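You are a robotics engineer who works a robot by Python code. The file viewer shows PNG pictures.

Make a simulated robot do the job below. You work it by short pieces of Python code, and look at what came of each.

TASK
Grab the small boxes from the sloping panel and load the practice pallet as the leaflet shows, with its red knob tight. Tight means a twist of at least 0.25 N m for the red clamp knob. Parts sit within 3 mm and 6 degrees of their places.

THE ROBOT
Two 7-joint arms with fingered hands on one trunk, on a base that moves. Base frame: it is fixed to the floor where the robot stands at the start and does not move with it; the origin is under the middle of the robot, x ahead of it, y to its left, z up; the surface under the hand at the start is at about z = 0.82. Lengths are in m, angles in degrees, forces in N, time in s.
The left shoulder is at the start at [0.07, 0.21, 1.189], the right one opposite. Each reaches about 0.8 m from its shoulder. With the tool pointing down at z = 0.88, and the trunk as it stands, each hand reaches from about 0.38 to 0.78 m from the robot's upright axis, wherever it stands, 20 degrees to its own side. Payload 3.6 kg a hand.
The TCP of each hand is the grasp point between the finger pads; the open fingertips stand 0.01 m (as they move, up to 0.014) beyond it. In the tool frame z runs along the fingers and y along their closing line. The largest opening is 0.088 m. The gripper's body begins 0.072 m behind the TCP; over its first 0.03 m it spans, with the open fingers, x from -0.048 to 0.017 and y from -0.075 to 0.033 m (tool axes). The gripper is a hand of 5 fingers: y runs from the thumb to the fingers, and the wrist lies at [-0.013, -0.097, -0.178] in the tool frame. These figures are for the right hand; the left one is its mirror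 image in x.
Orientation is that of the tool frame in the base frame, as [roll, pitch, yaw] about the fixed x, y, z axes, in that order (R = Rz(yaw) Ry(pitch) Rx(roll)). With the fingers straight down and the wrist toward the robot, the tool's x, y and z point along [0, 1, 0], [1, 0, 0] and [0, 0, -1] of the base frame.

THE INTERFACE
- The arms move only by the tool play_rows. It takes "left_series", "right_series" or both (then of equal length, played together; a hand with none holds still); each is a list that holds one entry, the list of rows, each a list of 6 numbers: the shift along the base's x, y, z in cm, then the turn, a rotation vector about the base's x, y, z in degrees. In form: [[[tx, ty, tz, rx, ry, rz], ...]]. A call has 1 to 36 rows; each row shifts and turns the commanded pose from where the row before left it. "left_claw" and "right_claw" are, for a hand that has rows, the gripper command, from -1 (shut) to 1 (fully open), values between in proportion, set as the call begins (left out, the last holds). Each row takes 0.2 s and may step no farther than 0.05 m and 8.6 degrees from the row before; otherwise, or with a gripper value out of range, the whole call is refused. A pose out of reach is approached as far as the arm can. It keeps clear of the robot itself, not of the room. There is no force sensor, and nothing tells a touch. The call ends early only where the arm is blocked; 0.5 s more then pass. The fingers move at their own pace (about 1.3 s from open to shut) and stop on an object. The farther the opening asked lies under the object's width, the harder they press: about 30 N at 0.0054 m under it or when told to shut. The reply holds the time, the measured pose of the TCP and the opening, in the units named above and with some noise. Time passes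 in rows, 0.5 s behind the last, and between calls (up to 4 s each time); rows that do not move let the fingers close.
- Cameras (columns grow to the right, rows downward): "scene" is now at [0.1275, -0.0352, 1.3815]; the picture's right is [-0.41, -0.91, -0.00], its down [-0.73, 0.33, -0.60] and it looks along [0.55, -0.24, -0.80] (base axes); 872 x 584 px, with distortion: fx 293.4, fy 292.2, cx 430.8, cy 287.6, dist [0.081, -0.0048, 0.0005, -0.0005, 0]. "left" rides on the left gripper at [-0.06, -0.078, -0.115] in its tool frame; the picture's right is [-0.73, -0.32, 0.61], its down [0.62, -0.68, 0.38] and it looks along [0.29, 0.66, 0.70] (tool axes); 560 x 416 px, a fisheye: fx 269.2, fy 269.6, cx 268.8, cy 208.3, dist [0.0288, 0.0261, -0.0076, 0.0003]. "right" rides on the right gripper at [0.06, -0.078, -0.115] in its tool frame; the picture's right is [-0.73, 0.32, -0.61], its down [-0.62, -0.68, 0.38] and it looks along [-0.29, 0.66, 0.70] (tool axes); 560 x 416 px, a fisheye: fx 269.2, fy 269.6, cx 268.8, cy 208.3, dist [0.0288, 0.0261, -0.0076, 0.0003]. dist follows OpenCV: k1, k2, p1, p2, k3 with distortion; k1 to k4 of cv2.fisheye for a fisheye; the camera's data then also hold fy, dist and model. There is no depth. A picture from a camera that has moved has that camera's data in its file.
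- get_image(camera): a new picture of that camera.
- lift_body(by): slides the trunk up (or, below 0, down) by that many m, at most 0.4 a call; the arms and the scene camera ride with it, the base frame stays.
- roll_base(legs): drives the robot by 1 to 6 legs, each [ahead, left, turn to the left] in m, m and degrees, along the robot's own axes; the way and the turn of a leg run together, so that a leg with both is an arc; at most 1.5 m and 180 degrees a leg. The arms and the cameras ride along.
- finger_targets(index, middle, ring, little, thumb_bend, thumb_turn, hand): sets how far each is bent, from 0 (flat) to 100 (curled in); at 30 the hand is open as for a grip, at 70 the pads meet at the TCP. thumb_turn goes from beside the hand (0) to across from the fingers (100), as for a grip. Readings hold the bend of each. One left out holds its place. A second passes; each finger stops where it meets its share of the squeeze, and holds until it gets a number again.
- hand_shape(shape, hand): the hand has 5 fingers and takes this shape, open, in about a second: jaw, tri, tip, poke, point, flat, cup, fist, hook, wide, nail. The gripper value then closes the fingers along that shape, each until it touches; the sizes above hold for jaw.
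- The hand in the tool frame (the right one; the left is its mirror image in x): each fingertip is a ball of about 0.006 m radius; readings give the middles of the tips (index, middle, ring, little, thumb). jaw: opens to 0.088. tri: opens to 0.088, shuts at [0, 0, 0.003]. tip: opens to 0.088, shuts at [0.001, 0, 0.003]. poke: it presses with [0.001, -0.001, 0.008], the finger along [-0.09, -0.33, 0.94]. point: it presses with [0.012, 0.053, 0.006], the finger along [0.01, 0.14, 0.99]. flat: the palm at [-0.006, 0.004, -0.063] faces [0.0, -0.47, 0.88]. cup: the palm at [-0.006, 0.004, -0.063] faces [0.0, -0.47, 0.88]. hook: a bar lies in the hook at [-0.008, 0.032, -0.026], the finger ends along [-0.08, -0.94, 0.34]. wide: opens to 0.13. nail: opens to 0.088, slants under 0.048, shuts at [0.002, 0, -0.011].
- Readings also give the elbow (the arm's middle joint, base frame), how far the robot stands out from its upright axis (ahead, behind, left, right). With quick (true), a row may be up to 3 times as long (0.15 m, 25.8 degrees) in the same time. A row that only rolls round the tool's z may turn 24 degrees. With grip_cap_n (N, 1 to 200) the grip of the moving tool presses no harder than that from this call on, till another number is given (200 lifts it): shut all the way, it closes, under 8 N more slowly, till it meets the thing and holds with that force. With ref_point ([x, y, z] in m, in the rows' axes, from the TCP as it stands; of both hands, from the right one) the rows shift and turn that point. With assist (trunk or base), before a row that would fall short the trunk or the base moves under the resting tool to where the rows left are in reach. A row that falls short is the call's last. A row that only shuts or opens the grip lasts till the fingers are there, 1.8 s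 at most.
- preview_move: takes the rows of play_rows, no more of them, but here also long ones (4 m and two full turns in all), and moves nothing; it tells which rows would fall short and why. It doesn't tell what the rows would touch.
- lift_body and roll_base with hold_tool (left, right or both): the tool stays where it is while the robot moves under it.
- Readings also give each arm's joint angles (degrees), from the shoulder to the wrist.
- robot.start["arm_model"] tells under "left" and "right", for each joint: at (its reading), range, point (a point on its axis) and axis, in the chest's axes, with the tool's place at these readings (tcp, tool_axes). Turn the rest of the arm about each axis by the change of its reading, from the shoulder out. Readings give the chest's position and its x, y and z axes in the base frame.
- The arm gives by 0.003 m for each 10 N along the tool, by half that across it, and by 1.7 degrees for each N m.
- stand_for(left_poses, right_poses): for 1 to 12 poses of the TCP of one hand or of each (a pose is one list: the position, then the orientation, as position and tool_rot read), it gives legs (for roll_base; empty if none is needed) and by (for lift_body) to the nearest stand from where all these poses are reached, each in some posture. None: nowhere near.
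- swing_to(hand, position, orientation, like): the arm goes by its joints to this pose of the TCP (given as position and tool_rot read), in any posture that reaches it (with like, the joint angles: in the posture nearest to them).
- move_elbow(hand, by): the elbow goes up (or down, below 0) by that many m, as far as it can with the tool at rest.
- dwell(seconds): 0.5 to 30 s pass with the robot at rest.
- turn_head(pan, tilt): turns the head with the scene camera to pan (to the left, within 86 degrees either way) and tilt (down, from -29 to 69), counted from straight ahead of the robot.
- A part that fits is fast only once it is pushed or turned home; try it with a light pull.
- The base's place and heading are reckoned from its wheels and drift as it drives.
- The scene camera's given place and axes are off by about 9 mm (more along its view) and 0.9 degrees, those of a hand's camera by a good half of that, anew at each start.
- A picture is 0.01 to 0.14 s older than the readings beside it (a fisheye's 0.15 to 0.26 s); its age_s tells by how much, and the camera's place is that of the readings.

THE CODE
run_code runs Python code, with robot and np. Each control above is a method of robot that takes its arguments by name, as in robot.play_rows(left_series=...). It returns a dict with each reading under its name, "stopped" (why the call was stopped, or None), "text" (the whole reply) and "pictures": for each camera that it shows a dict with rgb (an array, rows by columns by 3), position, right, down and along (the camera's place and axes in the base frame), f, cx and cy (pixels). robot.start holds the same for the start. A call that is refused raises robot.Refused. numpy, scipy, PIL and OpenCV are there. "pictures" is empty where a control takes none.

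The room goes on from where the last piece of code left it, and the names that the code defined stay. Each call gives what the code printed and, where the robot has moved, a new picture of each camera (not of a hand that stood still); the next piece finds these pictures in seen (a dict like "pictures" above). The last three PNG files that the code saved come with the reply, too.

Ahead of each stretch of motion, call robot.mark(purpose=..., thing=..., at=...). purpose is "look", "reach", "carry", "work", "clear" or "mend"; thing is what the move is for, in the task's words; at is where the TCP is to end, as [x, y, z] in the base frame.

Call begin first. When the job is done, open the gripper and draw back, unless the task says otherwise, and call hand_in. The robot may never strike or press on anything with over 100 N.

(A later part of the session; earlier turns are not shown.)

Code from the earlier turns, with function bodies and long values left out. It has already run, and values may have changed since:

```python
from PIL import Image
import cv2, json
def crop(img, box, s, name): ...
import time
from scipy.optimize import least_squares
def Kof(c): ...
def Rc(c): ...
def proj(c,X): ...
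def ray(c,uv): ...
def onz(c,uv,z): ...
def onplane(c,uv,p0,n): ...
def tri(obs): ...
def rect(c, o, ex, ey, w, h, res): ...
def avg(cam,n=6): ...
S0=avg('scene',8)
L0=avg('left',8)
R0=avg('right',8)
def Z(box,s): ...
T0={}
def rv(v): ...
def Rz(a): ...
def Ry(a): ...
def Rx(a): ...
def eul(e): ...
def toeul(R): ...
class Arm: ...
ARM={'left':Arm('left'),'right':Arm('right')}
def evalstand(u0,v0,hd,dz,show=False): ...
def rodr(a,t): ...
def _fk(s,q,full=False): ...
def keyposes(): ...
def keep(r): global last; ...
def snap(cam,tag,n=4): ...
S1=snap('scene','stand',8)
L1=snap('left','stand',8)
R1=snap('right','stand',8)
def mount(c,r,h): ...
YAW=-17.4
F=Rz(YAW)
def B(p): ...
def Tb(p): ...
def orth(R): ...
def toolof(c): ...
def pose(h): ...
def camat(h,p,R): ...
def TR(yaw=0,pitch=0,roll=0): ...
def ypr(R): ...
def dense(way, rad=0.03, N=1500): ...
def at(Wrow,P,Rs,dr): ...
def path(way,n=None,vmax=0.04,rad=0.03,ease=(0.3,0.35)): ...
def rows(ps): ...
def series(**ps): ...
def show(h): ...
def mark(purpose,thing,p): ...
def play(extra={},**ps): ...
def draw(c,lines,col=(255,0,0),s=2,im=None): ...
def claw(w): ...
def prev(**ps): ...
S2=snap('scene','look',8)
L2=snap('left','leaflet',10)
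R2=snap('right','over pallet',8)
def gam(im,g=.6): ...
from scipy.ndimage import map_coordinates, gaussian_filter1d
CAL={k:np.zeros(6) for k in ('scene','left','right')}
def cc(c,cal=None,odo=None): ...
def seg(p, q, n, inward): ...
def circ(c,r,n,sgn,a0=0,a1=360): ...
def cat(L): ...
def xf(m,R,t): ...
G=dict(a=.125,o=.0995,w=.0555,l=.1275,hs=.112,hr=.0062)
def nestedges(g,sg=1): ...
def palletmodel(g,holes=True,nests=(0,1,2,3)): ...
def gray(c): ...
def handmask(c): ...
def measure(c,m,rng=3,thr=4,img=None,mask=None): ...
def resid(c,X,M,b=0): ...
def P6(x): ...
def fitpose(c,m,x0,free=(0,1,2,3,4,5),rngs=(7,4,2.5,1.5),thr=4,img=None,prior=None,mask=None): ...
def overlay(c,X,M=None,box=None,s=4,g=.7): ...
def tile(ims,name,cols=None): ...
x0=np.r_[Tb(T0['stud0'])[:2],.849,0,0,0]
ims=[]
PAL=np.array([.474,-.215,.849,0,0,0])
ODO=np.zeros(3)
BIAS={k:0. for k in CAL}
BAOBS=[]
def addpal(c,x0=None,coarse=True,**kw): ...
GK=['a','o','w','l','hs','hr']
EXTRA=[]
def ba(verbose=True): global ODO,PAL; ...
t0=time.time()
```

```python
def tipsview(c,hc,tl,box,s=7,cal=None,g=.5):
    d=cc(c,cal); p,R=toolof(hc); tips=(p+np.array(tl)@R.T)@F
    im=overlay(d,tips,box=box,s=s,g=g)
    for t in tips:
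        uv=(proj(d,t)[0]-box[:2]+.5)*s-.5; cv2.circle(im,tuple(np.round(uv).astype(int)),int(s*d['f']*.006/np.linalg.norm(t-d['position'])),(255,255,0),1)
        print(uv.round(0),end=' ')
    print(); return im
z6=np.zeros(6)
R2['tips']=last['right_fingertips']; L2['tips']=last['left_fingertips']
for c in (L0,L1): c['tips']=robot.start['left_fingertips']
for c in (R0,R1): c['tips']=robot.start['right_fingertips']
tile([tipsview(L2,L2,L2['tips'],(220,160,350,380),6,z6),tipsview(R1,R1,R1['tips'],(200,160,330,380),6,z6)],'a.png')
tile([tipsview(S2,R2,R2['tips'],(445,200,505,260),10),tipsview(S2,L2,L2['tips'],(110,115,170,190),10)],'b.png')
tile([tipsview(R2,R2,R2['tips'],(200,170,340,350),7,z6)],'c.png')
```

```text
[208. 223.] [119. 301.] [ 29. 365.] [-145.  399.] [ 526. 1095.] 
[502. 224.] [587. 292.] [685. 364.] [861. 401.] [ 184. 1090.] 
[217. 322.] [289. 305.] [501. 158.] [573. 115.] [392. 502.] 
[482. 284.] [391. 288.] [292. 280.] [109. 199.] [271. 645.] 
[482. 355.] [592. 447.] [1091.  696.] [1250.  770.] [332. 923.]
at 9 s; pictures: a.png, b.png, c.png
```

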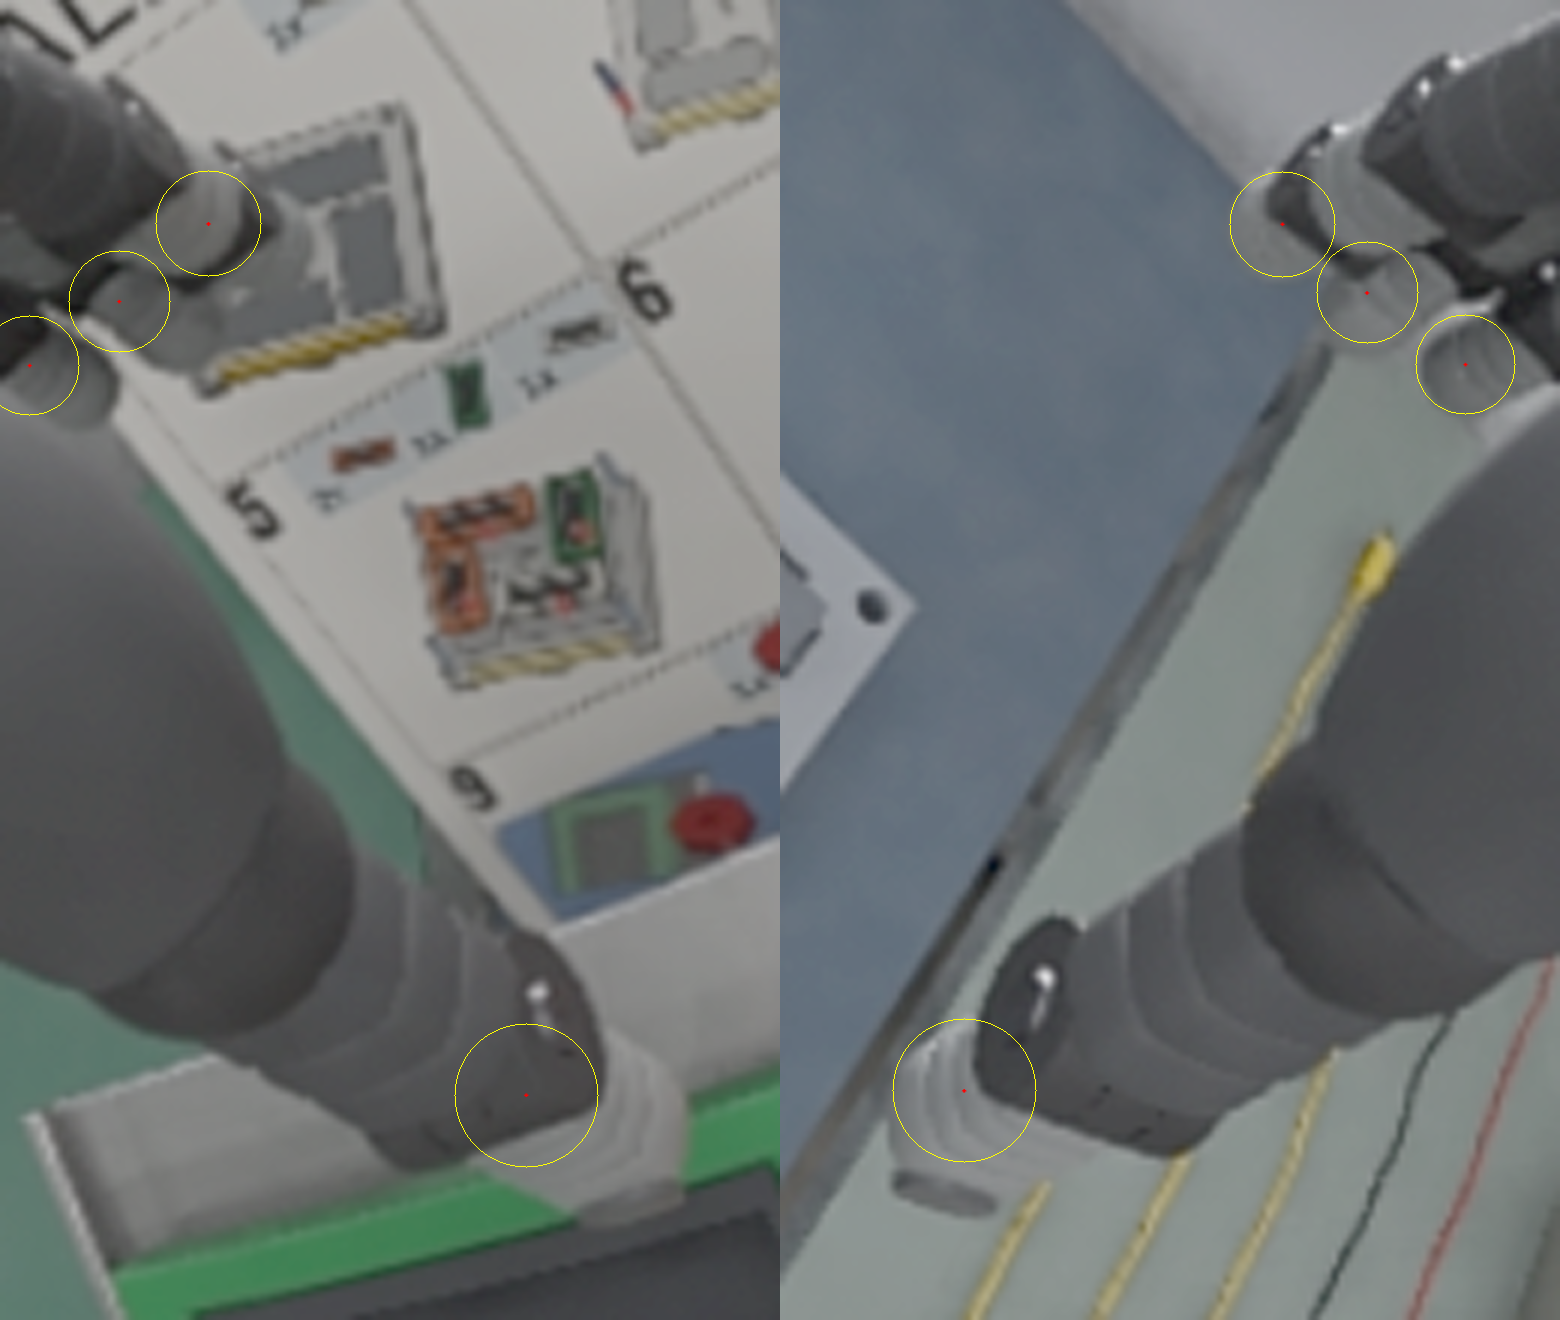

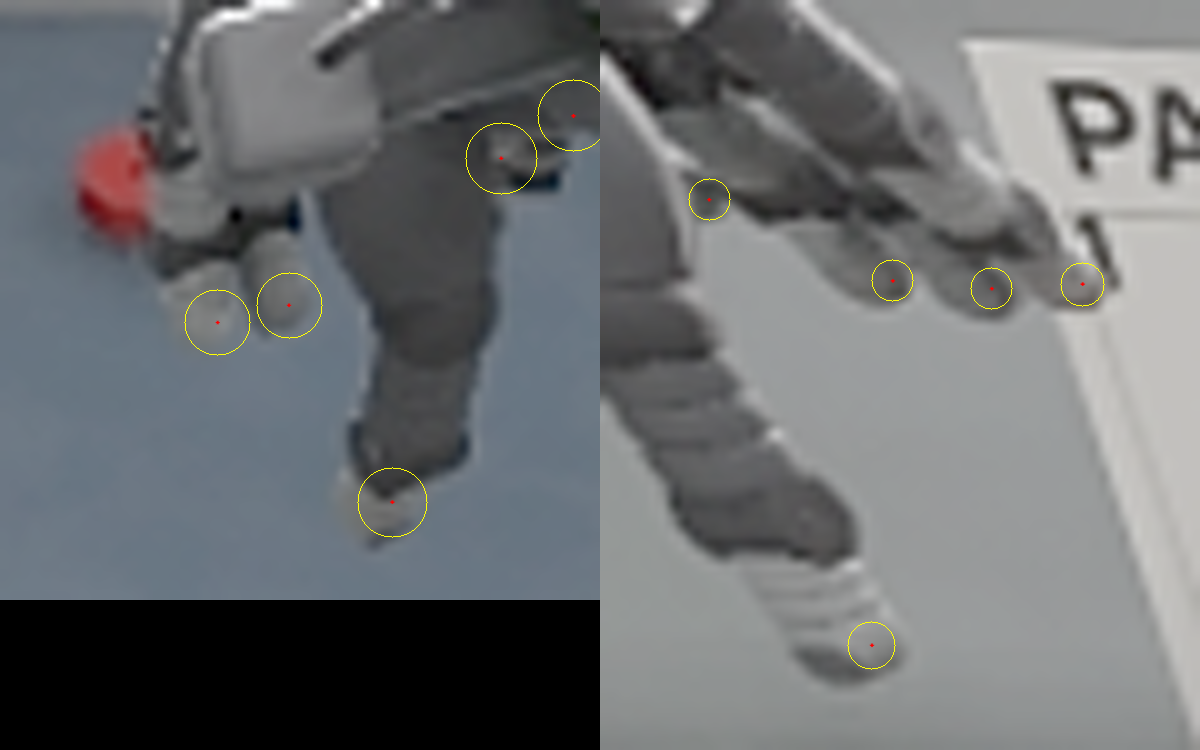

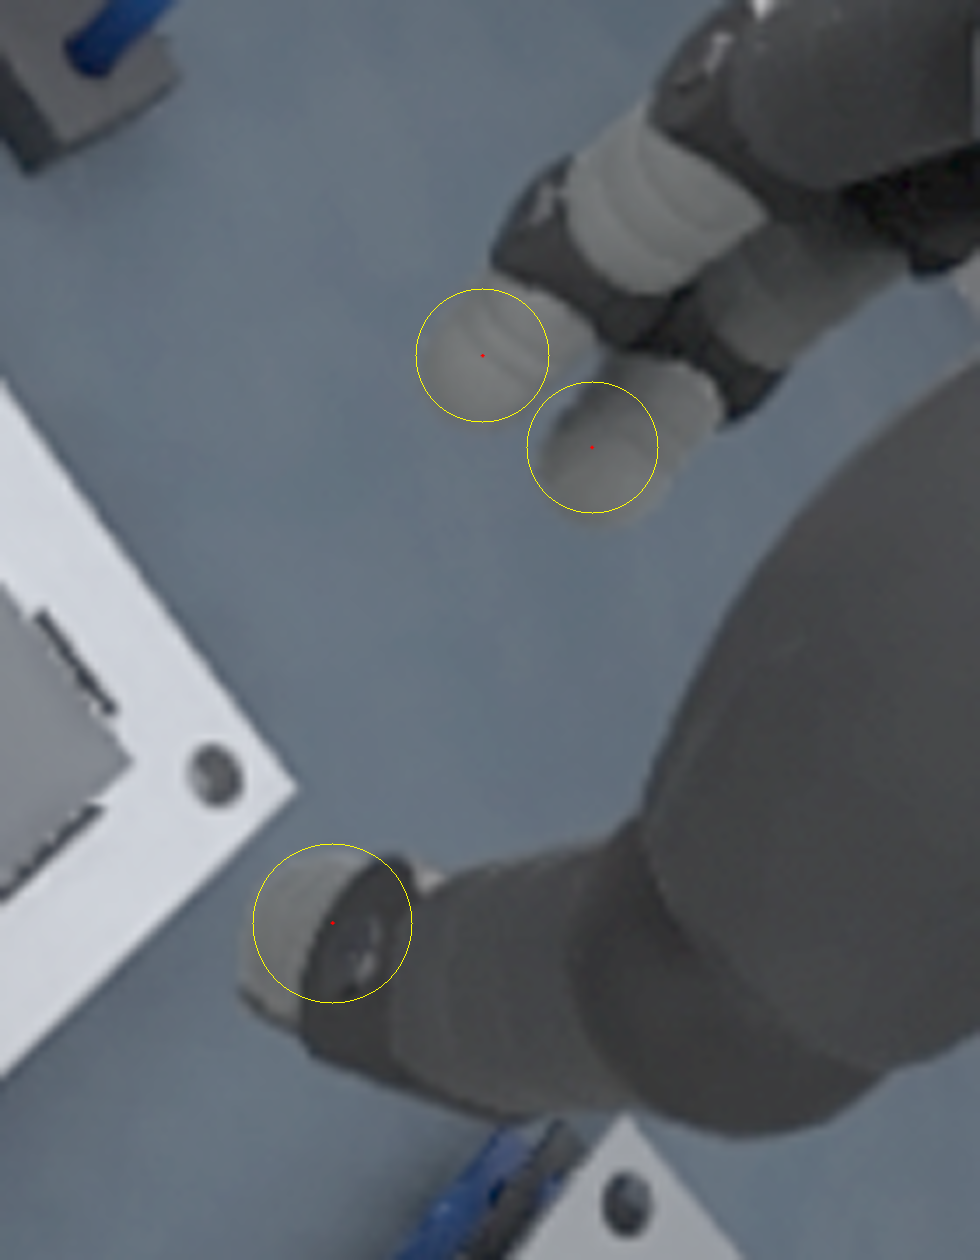

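```python
def tipcon(c,hc,idx,uvs,sig):
    p,R=toolof(hc); tips=(p+np.array(hc['tips'])[idx]@R.T)@F; uvs=np.array(uvs)
    f=lambda cal:((proj(cc(c,cal[c['cam']]),tips)-uvs)/sig).ravel()
    EXTRA.append(f); return f
tipcon(R2,R2,[0,1],[Z((200,170),7)(*a) for a in [(488,364),(601,460)]],1.0)
tipcon(R1,R1,[0,1,2],[Z((200,160),6)(*a) for a in [(505,230),(592,305),(690,372)]],2.0)
tipcon(L2,L2,[0,1,2],[Z((220,160),6)(*a) for a in [(257,248),(170,322),(72,385)]],1.5)
tipcon(S2,R2,[0,1],[Z((445,200),10)(*a) for a in [(207,312),(278,303)]],.8)
tipcon(S2,L2,[0,1,2],[Z((110,115),10)(*a) for a in [(478,280),(385,291),(283,279)]],.8)
ba()
for f in EXTRA: print(f(CAL).round(1))
# posts: silhouette edges of upright cylinders
def cyl(c,b,ax,r,t0,t1,n,sg=1):
    ax=np.array(ax,float); ax/=np.linalg.norm(ax); C=np.array(b)+np.linspace(t0,t1,n)[:,None]*ax
    d=c['position']-C; d-= (d@ax)[:,None]*ax; D=np.linalg.norm(d,axis=1)[:,None]; d/=D; e=np.cross(ax,d)
    k=r/D; q=np.sqrt(1-k*k)
    return np.vstack([C+r*(k*d+q*e),C+r*(k*d-q*e)]),np.tile(ax,(2*n,1)),-sg*np.vstack([e,-e])
def blue(c):
    if 'bl' not in c:
        a=c['rgb'].astype(np.float32); c['bl']=100*(a[...,2]-a[...,0])/(a[...,2]+a[...,0]+12)
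    return c['bl']
def fitcyl(pics,b0,r0,t0,t1,imgf,rngs=(4,2.5,1.5),tilt=True,n=14,thr=2,sg=1,fixr=False,tp=2.):
    x=np.r_[b0[0],b0[1],0,0,r0]; sc=np.array([.001,.001,.01,.01,.001])
    mod=lambda d,x:cyl(d,[x[0],x[1],b0[2]],[x[2],x[3],1],x[4],t0,t1,n,sg)
    ds=[cc(c) for c in pics]
    for rg in rngs:
        Ms=[measure(d,mod(d,x),rg,thr,imgf(c)) for c,d in zip(pics,ds)]
        f=lambda z:np.concatenate([resid(d,mod(d,x+z*sc)[0],M) for d,M in zip(ds,Ms)]+[(x+z*sc)[2:4]/np.radians(tp if tilt else .001)*.3,[((x+z*sc)[4]-r0)/(1e-6 if fixr else .002)*.3]])
        s=least_squares(f,np.zeros(5),loss='soft_l1',f_scale=.3); x=x+s.x*sc
    return x,[(d,mod(d,x)[0],M) for d,M in zip(ds,Ms)],1.48*np.median(np.abs(s.fun[:-3]))
tops={}
zS=Z((350,220),7); zR=Z((0,80),4); zR1=Z((0,50),4)
for i,(a,b,c) in enumerate([((232,92),(806,96),(337,37)),((317,92),(851,158),(363,64)),((403,92),(898,222),(389,95)),((489,92),(946,290),(419,127))]):
    X,e=tri([(cc(S2),zS(*a)),(cc(R2),zR(*b)),(cc(R1),zR1(*c))]); 
    x,V,mad=fitcyl([S2,R2,R1,L1],[X[0],X[1],X[2]-.01],.0055,-.055,0,blue)
    tops[i]=np.r_[x[:2],X[2]]; print(i,X,np.round(e,1),x,round(mad,2))
tile([overlay(d,X,M,s=8) for d,X,M in V],'a.png')
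print('holder top',tri([(cc(S2),zS(533,280)),(cc(R2),zR(829,444)),(cc(R1),zR1(387,238))]),'foot',tri([(cc(S2),zS(533,314)),(cc(R2),zR(820,461)),(cc(R1),zR1(388,253))]))
print('stud top',tri([(cc(S2),zS(558,493)),(cc(R2),zR(482,611)),(cc(R1),zR1(128,269))]))
```

```text
scene rot deg [ 0.21 -0.07  0.16] mm [1.54 1.54 5.27] sd mm [0.53 0.47 0.5 ]
left rot deg [-0.22  0.28 -0.08] mm [-4.82 -1.64 -0.14] sd mm [0.82 0.72 1.21]
right rot deg [-0.18 -0.   -0.59] mm [-0.63 -0.81 -0.46] sd mm [0.39 0.42 0.98]
PAL [ 0.4755 -0.2119  0.8523 -0.2885  0.0078 -0.009 ] sd mm [0.83 0.37 0.91] {'a': np.float64(124.39), 'o': np.float64(99.6), 'w': np.float64(56.59), 'l': np.float64(128.33), 'hs': np.float64(111.57), 'hr': np.float64(6.32)} odo [-0.0007  0.0013 -0.0029] bias {'scene': np.float64(0.08), 'left': np.float64(0.12), 'right': np.float64(0.09)}
mad [np.float64(0.12), np.float64(0.08), np.float64(0.11), np.float64(0.09), np.float64(0.11), np.float64(0.11), np.float64(0.09)]
jitter [0.8 0.7 0.4 0.1 0.6 0.3 0.4]
[ 0.3  0.9 -0.1  0. ]
[ 0.1  0.5 -0.  -0.2  0.   0.1]
[ 0.2 -0.4 -0.2 -0.   0.7  0.1]
[-0.4  0.6 -0.4 -0.4]
[-0.7  0.3 -0.4 -0.6  0.  -0. ]
0 [ 0.6736 -0.0994  0.9154] [0.1 0.4 0.1] [ 0.6748 -0.0988 -0.0002 -0.0041  0.005 ] 0.21
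1 [ 0.6738 -0.1286  0.9157] [0.2 0.2 0.1] [ 0.6747 -0.1285 -0.0094 -0.0057  0.005 ] 0.16
2 [ 0.6733 -0.1584  0.9159] [0.1 0.4 0.2] [ 0.6746 -0.1583  0.0007  0.0002  0.0051] 0.18
3 [ 0.6752 -0.1878  0.9141] [0.1 0.4 0.2] [ 0.6744 -0.1881  0.003  -0.0007  0.005 ] 0.19
holder top (array([ 0.6542, -0.2024,  0.8414]), [0.5143565880621471, 1.4238172856705162, 0.3644662651499909]) foot (array([ 0.6584, -0.2023,  0.8224]), [0.40398170451188986, 0.5777364745435601, 0.7701168635221777])
stud top (array([ 0.4751, -0.2122,  0.9383]), [0.17470930003142657, 0.07234077095051455, 0.1573165124463838])
at 9 s; pictures: a.png
```

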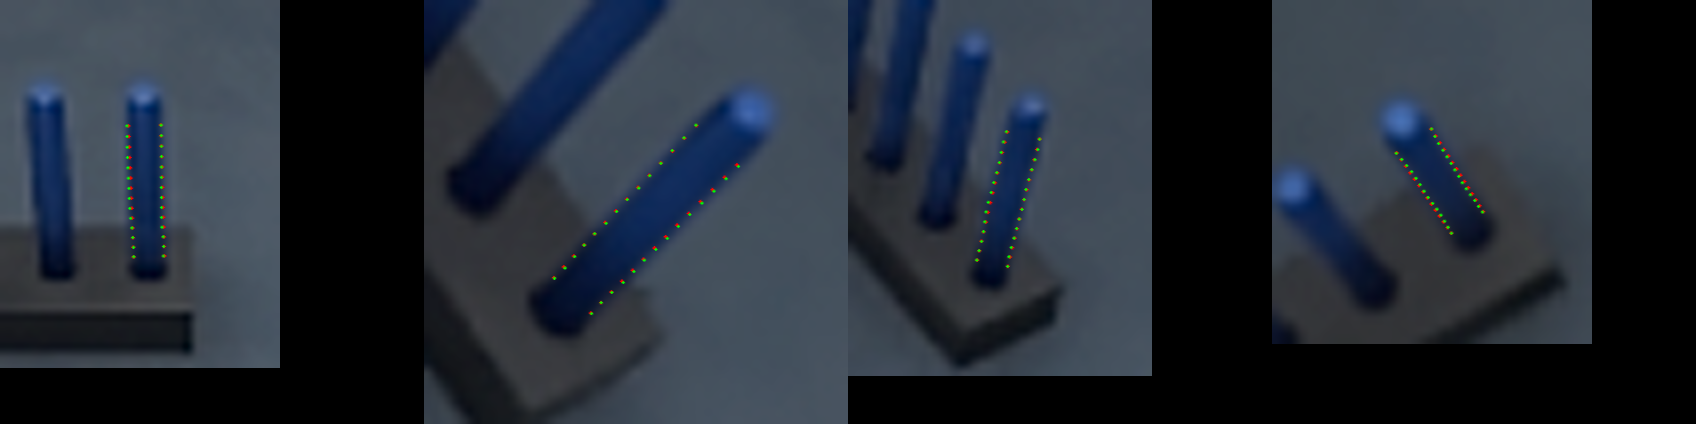

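```python
def hole(k):
    R,t=P6(PAL); s={'BL':(1,1),'BR':(1,-1),'FL':(-1,1),'FR':(-1,-1)}[k]
    return R@np.array([s[0]*G['hs'],s[1]*G['hs'],0])+t
def up(p,dz): return np.array(p,float)+[0,0,dz]
def atz(p,z): return np.array([p[0],p[1],z],float)
cur=pose('right')
for k,yw,i in (('FR',25,3),('FL',45,2),('BR',25,1),('BL',35,0)):
    way=[cur,(atz(tops[i],.95),TR(20 if i else 35)),(atz(tops[i],.885),TR(20 if i else 35)),(atz(tops[i],.94),TR(20 if i else 35)),(atz(hole(k),.94),TR(yw)),(atz(hole(k),.89),TR(yw))]
    print(k,hole(k)); prev(right=way)
prev(left=[pose('left'),([.50,.055,1.08],TR(-40))])
```

```text
FR [ 0.3634 -0.323   0.8523]
preview: right hand would fall short: row 1, 2, 3, 4 (row 1: joint 1, 2 at its end (1 is at the shoulder); short by 0.13 m and 0.0 degrees; another posture of the arm reaches the last pose; with assist the robot looks for a place from which the rows are in reach)
FL [ 0.3645 -0.0998  0.8523]
preview: right hand would fall short: row 1, 2, 3, 4, 5 (row 1: joint 1, 2 at its end (1 is at the shoulder); short by 0.15 m and 0.0 degrees; another posture of the arm reaches the last pose; with assist the robot looks for a place from which the rows are in reach)
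BR [ 0.5865 -0.3241  0.8523]
preview: right hand would fall short: row 1, 2, 3, 4, 5 (row 1: joint 1, 2 at its end (1 is at the shoulder); short by 0.172 m and 0.0 degrees; another posture of the arm reaches the last pose; with assist the robot looks for a place from which the rows are in reach)
BL [ 0.5877 -0.1009  0.8523]
preview: right hand would fall short: row 1, 2, 3, 4, 5 (row 1: joint 1, 2 at its end (1 is at the shoulder); short by 0.189 m and 10.0 degrees; another posture of the arm reaches the last pose; with assist the robot looks for a place from which the rows are in reach)
preview: every row is in reach
at 9 s; pictures: scene
```

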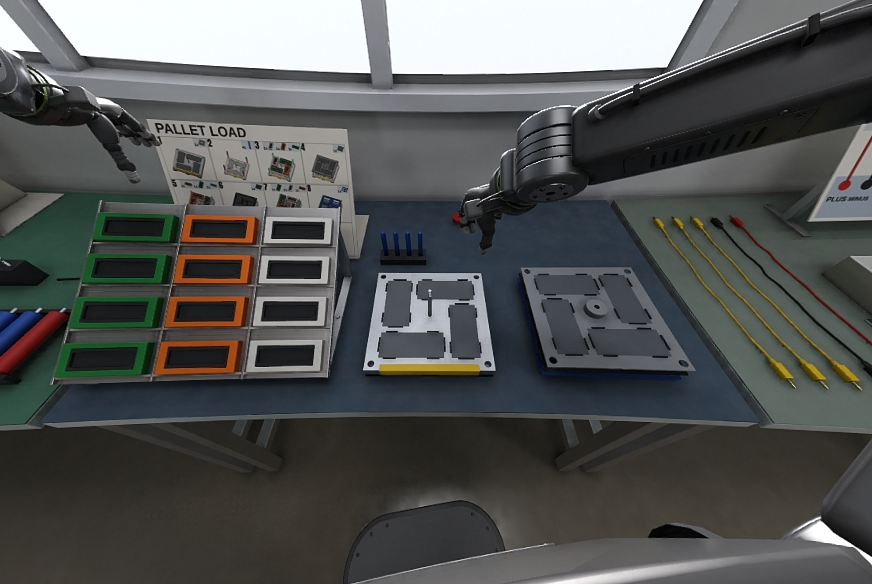

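```python
def chest():
    r=last; Rch=orth(np.array(r['chest axes']).T); return np.array(r['chest position']),Rch
print(last['chest axes'],last['robot x, y, heading'])
def chestT():
    x,y,hd=last['robot x, y, heading']; return Tb([x+.002,y,last['chest position'][2]]),Rz(hd-YAW)
def ikT(h,p,R,q=None,**k):
    pc,Rch=chestT(); return ARM[h].ik(Rch.T@(np.array(p)-pc),Rch.T@R,last[h+'_joint angles'] if q is None else q,**k)
def fkT(h,q):
    pc,Rch=chestT(); p,R,Ps,_=ARM[h].fk(q,True); return Rch@p+pc,Rch@R,Ps@Rch.T+pc
print(fkT('right',last['right_joint angles'])[0],pose('right')[0])
q0=np.array(last['right_joint angles'])
for tgt in ([.66,-.21,1.0],[.62,-.24,1.04]):
  for sd in ([80,10,-95,55,50,-60,55],[60,20,-60,60,30,-70,50],[110,25,-120,70,70,-55,60]):
    q1,e,m=ikT('right',tgt,TR(20),sd,center=0.02); print(tgt,q1.round(0),round(e,4),round(m))
    for s in np.linspace(0,1,9)[1:-1]:
        p,R,Ps=fkT('right',q0+s*(q1-q0)); a=np.array(tgt)-pose('right')[0]; d=p-pose('right')[0]; d=d-np.clip(d@a/(a@a),0,1)*a
        print('   ',p.round(2),'off',np.linalg.norm(d).round(2),'elbow',Ps[3].round(2),'wrist',Ps[5].round(2))
```

```text
[[0.9861, -0.1659, -0.003], [0.1659, 0.9861, -0.0004], [0.003, -0.0001, 1.0]] [-0.0921, -0.2026, -9.6]
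[ 0.4928 -0.292   1.0533] [ 0.4987 -0.2901  1.05  ]
[0.66, -0.21, 1.0] [ 88.  23. -88.  68.  66. -60.  39.] 0.0 21
    [ 0.56 -0.45  1.11] off 0.18 elbow [ 0.21 -0.64  1.34] wrist [ 0.43 -0.47  1.27]
    [ 0.56 -0.59  1.11] off 0.31 elbow [ 0.16 -0.69  1.3 ] wrist [ 0.43 -0.58  1.26]
    [ 0.55 -0.65  1.05] off 0.37 elbow [ 0.14 -0.72  1.22] wrist [ 0.42 -0.66  1.21]
    [ 0.56 -0.63  0.98] off 0.36 elbow [ 0.16 -0.71  1.15] wrist [ 0.45 -0.66  1.14]
    [ 0.59 -0.54  0.92] off 0.3 elbow [ 0.21 -0.68  1.1 ] wrist [ 0.49 -0.6   1.09]
    [ 0.63 -0.42  0.91] off 0.21 elbow [ 0.28 -0.62  1.08] wrist [ 0.54 -0.5   1.08]
    [ 0.65 -0.3   0.94] off 0.1 elbow [ 0.34 -0.55  1.11] wrist [ 0.57 -0.37  1.12]
[0.66, -0.21, 1.0] [ 74.  20. -63.  68.  49. -71.  31.] 0.0 10
    [ 0.56 -0.45  1.11] off 0.18 elbow [ 0.22 -0.64  1.34] wrist [ 0.43 -0.46  1.27]
    [ 0.57 -0.59  1.13] off 0.31 elbow [ 0.16 -0.69  1.29] wrist [ 0.43 -0.57  1.28]
    [ 0.56 -0.67  1.08] off 0.38 elbow [ 0.14 -0.72  1.22] wrist [ 0.42 -0.65  1.23]
    [ 0.56 -0.67  1.  ] off 0.39 elbow [ 0.15 -0.71  1.14] wrist [ 0.44 -0.67  1.16]
    [ 0.59 -0.59  0.94] off 0.34 elbow [ 0.2  -0.68  1.08] wrist [ 0.49 -0.62  1.11]
    [ 0.63 -0.47  0.92] off 0.25 elbow [ 0.26 -0.62  1.06] wrist [ 0.54 -0.53  1.09]
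    [ 0.66 -0.33  0.94] off 0.13 elbow [ 0.33 -0.54  1.07] wrist [ 0.58 -0.39  1.12]
[0.66, -0.21, 1.0] [  98.   21. -108.   68.   78.  -50.   43.] 0.0 31
    [ 0.55 -0.46  1.1 ] off 0.18 elbow [ 0.21 -0.64  1.34] wrist [ 0.43 -0.47  1.27]
    [ 0.55 -0.59  1.1 ] off 0.31 elbow [ 0.15 -0.7   1.29] wrist [ 0.42 -0.59  1.25]
    [ 0.54 -0.64  1.03] off 0.35 elbow [ 0.14 -0.72  1.22] wrist [ 0.42 -0.66  1.19]
    [ 0.56 -0.6   0.95] off 0.33 elbow [ 0.16 -0.71  1.14] wrist [ 0.45 -0.65  1.12]
    [ 0.59 -0.49  0.91] off 0.26 elbow [ 0.22 -0.67  1.1 ] wrist [ 0.5  -0.58  1.07]
    [ 0.62 -0.37  0.91] off 0.17 elbow [ 0.29 -0.61  1.1 ] wrist [ 0.55 -0.47  1.07]
    [ 0.63 -0.27  0.94] off 0.08 elbow [ 0.35 -0.54  1.15] wrist [ 0.57 -0.35  1.11]
[0.62, -0.24, 1.04] [ 93.  33. -89.  84.  67. -65.  45.] 0.0 16
    [ 0.55 -0.44  1.11] off 0.17 elbow [ 0.21 -0.64  1.35] wrist [ 0.43 -0.45  1.27]
    [ 0.55 -0.56  1.11] off 0.29 elbow [ 0.16 -0.69  1.31] wrist [ 0.42 -0.56  1.27]
    [ 0.54 -0.62  1.07] off 0.34 elbow [ 0.13 -0.71  1.24] wrist [ 0.41 -0.63  1.23]
    [ 0.55 -0.61  1.02] off 0.32 elbow [ 0.15 -0.72  1.17] wrist [ 0.43 -0.64  1.18]
    [ 0.57 -0.53  0.98] off 0.26 elbow [ 0.2  -0.69  1.12] wrist [ 0.47 -0.59  1.14]
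    [ 0.6  -0.42  0.97] off 0.18 elbow [ 0.26 -0.65  1.11] wrist [ 0.51 -0.5   1.14]
    [ 0.61 -0.32  1.  ] off 0.08 elbow [ 0.32 -0.59  1.14] wrist [ 0.54 -0.39  1.17]
[0.62, -0.24, 1.04] [ 78.  30. -66.  84.  55. -76.  38.] 0.0 5
    [ 0.55 -0.44  1.11] off 0.17 elbow [ 0.22 -0.64  1.35] wrist [ 0.43 -0.45  1.27]
    [ 0.55 -0.56  1.12] off 0.28 elbow [ 0.16 -0.69  1.3 ] wrist [ 0.42 -0.55  1.28]
    [ 0.54 -0.63  1.09] off 0.34 elbow [ 0.14 -0.71  1.24] wrist [ 0.41 -0.62  1.25]
    [ 0.55 -0.63  1.03] off 0.34 elbow [ 0.15 -0.72  1.17] wrist [ 0.43 -0.64  1.2 ]
    [ 0.57 -0.57  0.98] off 0.3 elbow [ 0.19 -0.69  1.11] wrist [ 0.46 -0.6   1.15]
    [ 0.6  -0.46  0.97] off 0.21 elbow [ 0.25 -0.64  1.08] wrist [ 0.51 -0.52  1.14]
    [ 0.62 -0.35  0.99] off 0.11 elbow [ 0.31 -0.58  1.1 ] wrist [ 0.54 -0.41  1.17]
[0.62, -0.24, 1.04] [ 106.   31. -109.   84.   78.  -53.   49.] 0.0 28
    [ 0.54 -0.45  1.1 ] off 0.17 elbow [ 0.21 -0.64  1.35] wrist [ 0.42 -0.46  1.27]
    [ 0.54 -0.57  1.11] off 0.29 elbow [ 0.15 -0.69  1.31] wrist [ 0.41 -0.57  1.26]
    [ 0.53 -0.61  1.06] off 0.32 elbow [ 0.13 -0.72  1.24] wrist [ 0.41 -0.63  1.22]
    [ 0.55 -0.58  1.  ] off 0.29 elbow [ 0.15 -0.71  1.17] wrist [ 0.43 -0.63  1.16]
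    [ 0.57 -0.48  0.97] off 0.22 elbow [ 0.21 -0.69  1.13] wrist [ 0.48 -0.57  1.12]
    [ 0.59 -0.37  0.97] off 0.13 elbow [ 0.28 -0.64  1.13] wrist [ 0.52 -0.47  1.13]
    [ 0.6  -0.28  0.99] off 0.06 elbow [ 0.33 -0.58  1.18] wrist [ 0.53 -0.37  1.17]
at 9 s; pictures: none, as the robot has not moved
```

```python
def swing(h,p,R,like):
    return keep(robot.swing_to(hand=h,position=[float(x) for x in B(p)],orientation=[float(x) for x in toeul(F@R)],like=[float(x) for x in like]))
tgt=[.635,-.22,1.02]
q1,e,m=ikT('right',tgt,TR(20),[104,28,-108,78,78,-52,47],center=0.02); print(q1.round(0))
mark('reach','blue corner post',tgt)
try:
    r=swing('right',tgt,TR(20),q1); print(r['stopped'],r['time']); show('right')
except robot.Refused as e: print('refused',e)
```

```text
[ 100.   27. -105.   78.   75.  -54.   47.]
None 12.9
right [ 0.6355 -0.2197  1.0178] [19.71  0.13  0.05] q [98.2, 28.4, -101.2, 80.3, 71.5, -56.7, 48.3] w 0.0392 elbow [ 0.371 -0.499  1.227]
at 13 s; pictures: scene, right
```

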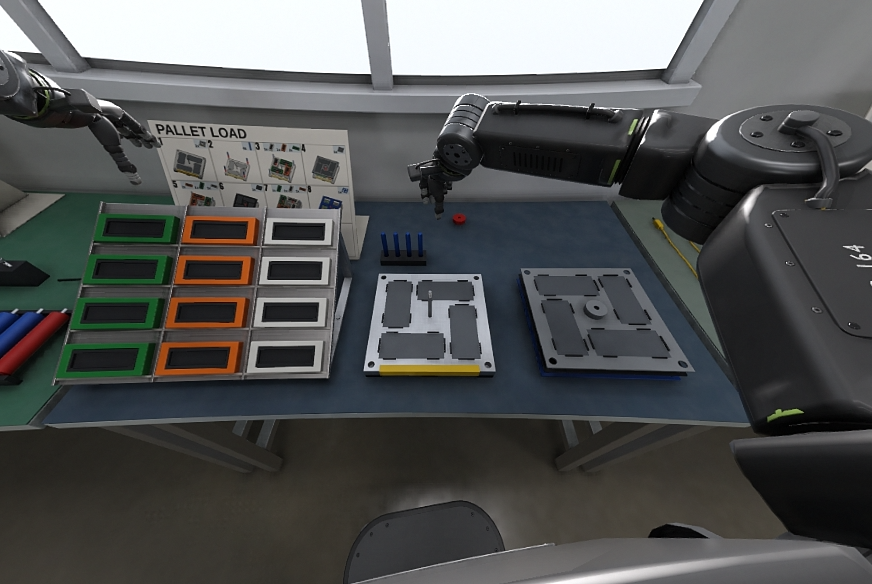

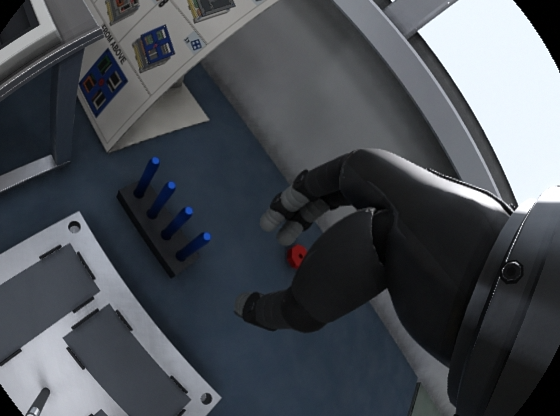

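```python
S3=snap('scene','near posts',6); R3=snap('right','near posts',6); R3['tips']=last['right_fingertips']
addpal(R3); addpal(S3); ba()
for i in range(4):
    x,V,mad=fitcyl([S3,R2,R3,R1,L1],atz(tops[i],.905),.005,-.055,0,blue); tops[i]=atz(x,.916); print(i,x,round(mad,2))
tile([overlay(d,X,M,s=5) for d,X,M in V],'a.png')
cur=pose('right')
for k,yw,i in (('FR',25,3),('FL',45,2),('BR',25,1),('BL',35,0)):
    way=[cur,(atz(tops[i],.95),TR(20 if i else 35)),(atz(tops[i],.885),TR(20 if i else 35)),(atz(tops[i],.94),TR(20 if i else 35)),(atz(hole(k),.94),TR(yw)),(atz(hole(k),.89),TR(yw))]
    print(k,hole(k)); prev(right=way)
```

```text
pallet in 10 right near posts [ 0.4774 -0.2112  0.8491 -0.4326 -0.7052 -0.0808] 106 0.108
pallet in 9 scene near posts [ 0.4756 -0.212   0.8526 -0.2247  0.0991 -0.003 ] 240 0.132
scene rot deg [ 0.2  -0.14  0.08] mm [0.59 2.04 4.92] sd mm [0.49 0.43 0.47]
left rot deg [-0.34  0.31 -0.1 ] mm [-4.95 -1.42  0.  ] sd mm [0.82 0.72 1.16]
right rot deg [-0.09 -0.08 -0.6 ] mm [-0.87 -1.06 -0.26] sd mm [0.37 0.38 0.88]
PAL [ 0.4766 -0.2117  0.8502 -0.3846  0.015  -0.0189] sd mm [0.72 0.37 0.76] {'a': np.float64(124.94), 'o': np.float64(99.97), 'w': np.float64(56.68), 'l': np.float64(128.8), 'hs': np.float64(112.02), 'hr': np.float64(6.28)} odo [-0.0003  0.0018 -0.0027] bias {'scene': np.float64(0.05), 'left': np.float64(0.09), 'right': np.float64(0.06)}
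mad [np.float64(0.12), np.float64(0.09), np.float64(0.13), np.float64(0.1), np.float64(0.14), np.float64(0.12), np.float64(0.1), np.float64(0.24), np.float64(0.14)]
jitter [0.6 0.6 0.3 0.1 0.7 0.2 1.3 1.  0.2]
0 [ 0.677  -0.0984 -0.0067 -0.0044  0.0051] 0.23
1 [ 0.6764 -0.1284 -0.013  -0.0046  0.0051] 0.15
2 [ 0.6764 -0.1581 -0.0013  0.0016  0.0052] 0.21
3 [ 0.6765 -0.1878  0.0051  0.0026  0.0051] 0.24
FR [ 0.3638 -0.323   0.8503]
preview: right hand would fall short: row 4 (row 4: joint 4 at its end (1 is at the shoulder); short by 0.022 m and 0.0 degrees; another posture of the arm reaches the last pose; with assist the robot looks for a place from which the rows are in reach)
FL [ 0.3653 -0.099   0.8502]
preview: every row is in reach
BR [ 0.5879 -0.3245  0.8502]
preview: every row is in reach
BL [ 0.5894 -0.1005  0.8501]
preview: every row is in reach
at 13 s; pictures: scene, a.png
```

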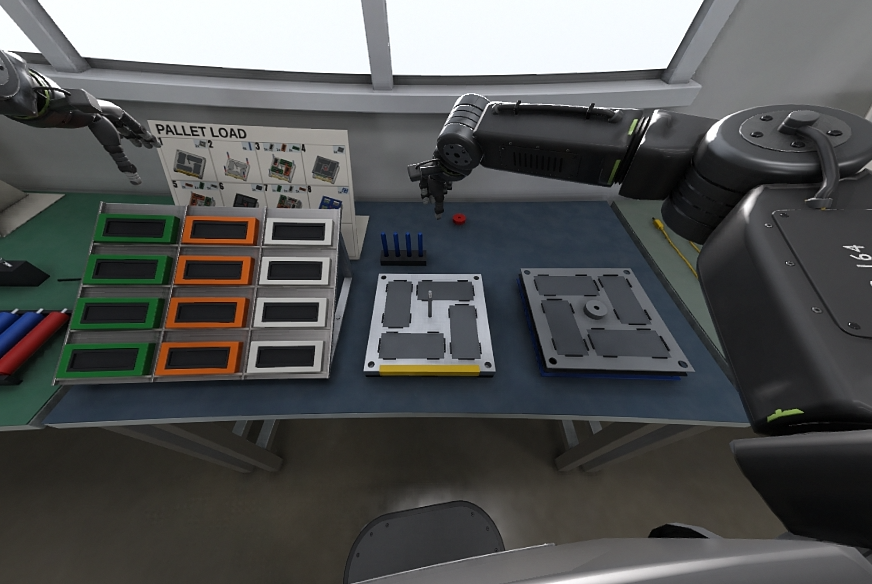

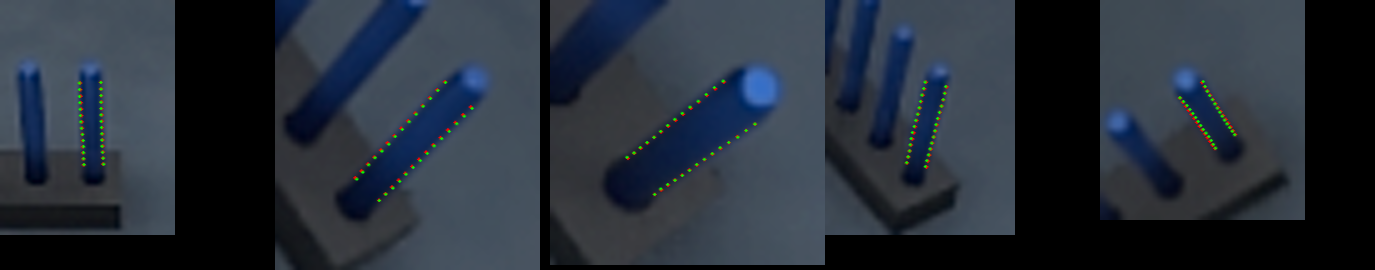

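```python
cur=pose('right')
for yw in (55,70,85):
    prev(right=[cur,(atz(tops[3],.888),TR(20)),(atz(tops[3],.94),TR(20)),(atz(hole('FR'),.94),TR(yw)),(atz(hole('FR'),.89),TR(yw)),(atz(hole('FR'),.96),TR(yw)),(atz(tops[2],.96),TR(20)),(atz(tops[2],.888),TR(20))])
    print(ikT('right',atz(hole('FR'),.94),TR(yw),center=.05))
pr=path([cur,(atz(tops[3],.955),TR(20)),(atz(tops[3],.888),TR(20))],n=12,rad=.03,ease=(.25,.6))
pl=path([pose('left'),([.55,.15,1.12],TR(-15,-3)),([.50,.055,1.085],TR(-40))],n=12,rad=.1)
if prev(left=pl,right=pr):
    mark('reach','blue corner post',pr[-1][0])
    play(dict(right_claw=claw(0.034)),left=pl,right=pr); show('left'); show('right')
```

```text
preview: every row is in reach
(array([  82.594 ,   72.2159, -100.085 ,  140.0672,   57.5323,  -47.2926,   30.2289]), np.float64(2.861183002660307e-16), np.float64(3.9327622725745073))
preview: every row is in reach
(array([ 83.0242,  72.0907, -99.2429, 135.1563,  75.3967, -43.4227,   3.0125]), np.float64(3.2028759412559533e-16), np.float64(8.843675028752585))
preview: every row is in reach
(array([ 82.5041,  70.1973, -97.4637, 129.7573,  92.6948, -45.5293, -23.1935]), np.float64(1.2221125049645557e-16), np.float64(14.2427353862127))
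preview: every row is in reach
left [0.5005 0.0541 1.084 ] [-39.73  -0.24  -0.17] q [113.8, 54.8, -108.7, 97.4, 109.0, -52.5, -9.3] w 0.0877 elbow [0.168 0.258 1.26 ]
right [ 0.6771 -0.1877  0.8903] [20.21 -0.13 -0.12] q [83.6, 14.6, -103.4, 55.1, 68.5, -43.1, 42.1] w 0.0352 elbow [ 0.379 -0.428  1.147]
at 16 s; pictures: scene, right, left
```

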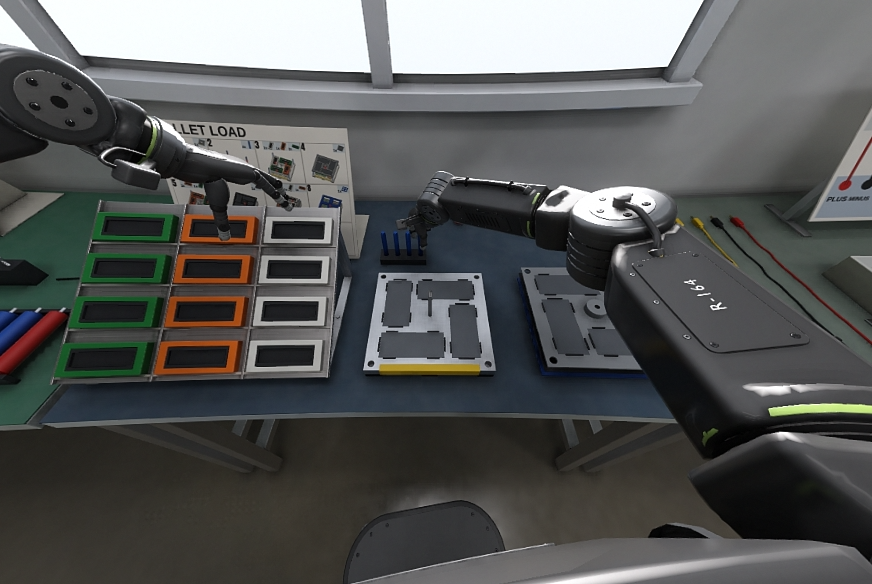

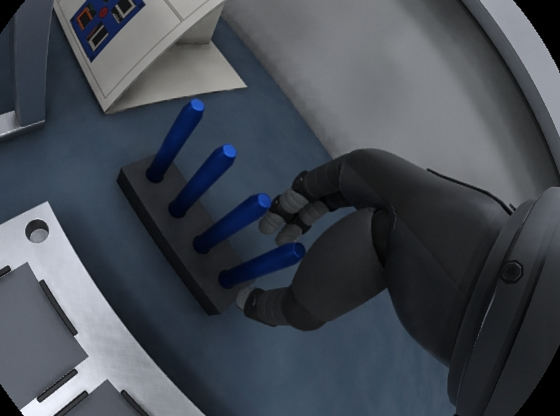

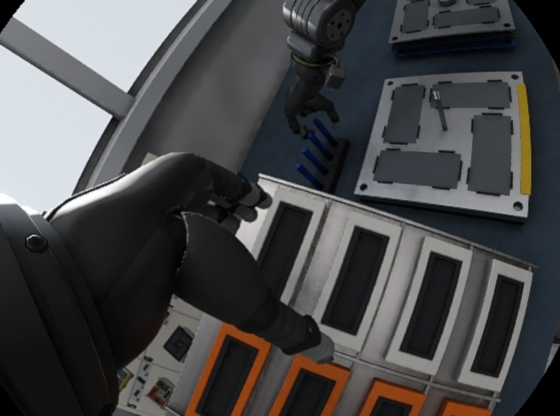

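```python
S4=snap('scene','at post',6); R4=snap('right','at post',6); L4=snap('left','park',8); R4['tips']=last['right_fingertips']; L4['tips']=last['left_fingertips']
show('right'); print(R4['age_s'],L4['age_s'],robot.get_image(camera='right')['taken'])
addpal(R4); addpal(L4); ba()
for i in range(4):
    x,V,mad=fitcyl([R2,R3,R1,L1,R4,L4],atz(tops[i],.905),.005,-.055,0,blue); tops[i]=atz(x,.916); print(i,x,round(mad,2))
tile([overlay(d,X,M,s=4) for d,X,M in V],'a.png',3)
p,R=pose('right'); print('post in tool',R.T@(atz(tops[3],p[2]-.003)-p),R4['tips'])
tile([tipsview(R4,R4,R4['tips'],(180,170,340,340),6),tipsview(L4,R4,R4['tips'],(270,70,360,190),8)],'b.png')
```

```text
right [ 0.6771 -0.1877  0.8903] [20.21 -0.13 -0.12] q [83.6, 14.6, -103.4, 55.1, 68.5, -43.1, 42.1] w 0.0352 elbow [ 0.379 -0.428  1.147]
0.223 0.244 
pallet in 12 right at post [ 0.4769 -0.2121  0.8495 -0.4453 -0.7397 -0.0997] 36 0.148
pallet in 13 left park [ 0.4715 -0.2153  0.8498 -1.0616  0.1096  0.1274] 240 0.131
scene rot deg [ 0.25 -0.16  0.13] mm [0.81 2.38 2.4 ] sd mm [0.47 0.43 0.37]
left rot deg [-0.02  0.22  0.32] mm [-7.65 -0.05 -1.19] sd mm [0.57 0.47 0.74]
right rot deg [-0.15 -0.19 -0.51] mm [-2.02 -0.36 -4.07] sd mm [0.32 0.32 0.55]
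PAL [ 0.4736 -0.2121  0.8525 -0.3097  0.0241 -0.0156] sd mm [0.43 0.31 0.5 ] {'a': np.float64(124.75), 'o': np.float64(99.83), 'w': np.float64(56.62), 'l': np.float64(128.65), 'hs': np.float64(111.87), 'hr': np.float64(6.27)} odo [-0.0006  0.0016 -0.0026] bias {'scene': np.float64(0.05), 'left': np.float64(0.07), 'right': np.float64(0.07)}
mad [np.float64(0.13), np.float64(0.09), np.float64(0.13), np.float64(0.3), np.float64(0.17), np.float64(0.13), np.float64(0.13), np.float64(0.29), np.float64(0.15), np.float64(0.2), np.float64(0.23)]
jitter [0.7 0.8 0.4 1.3 0.9 0.2 1.4 1.1 0.3 0.6 1.7]
0 [ 0.6726 -0.099  -0.005   0.0019  0.0052] 0.34
1 [ 0.6723 -0.1286 -0.0023  0.0017  0.0053] 0.31
2 [ 0.6723 -0.1581  0.0017  0.0035  0.0053] 0.36
3 [ 0.6724 -0.1876 -0.0027  0.0014  0.0053] 0.44
post in tool [ 0.0017 -0.0044  0.003 ] [[0.0068, 0.0227, 0.0027], [-0.0066, 0.023, 0.0027], [-0.0214, -0.0058, -0.0456], [-0.0319, -0.0072, -0.0518], [-0.0005, -0.0241, 0.0019]]
[547. 333.] [640. 406.] [1061.  588.] [1193.  648.] [449. 760.] 
[316. 539.] [315. 495.] [316. 268.] [307. 214.] [501. 444.]
at 16 s; pictures: a.png, b.png
```

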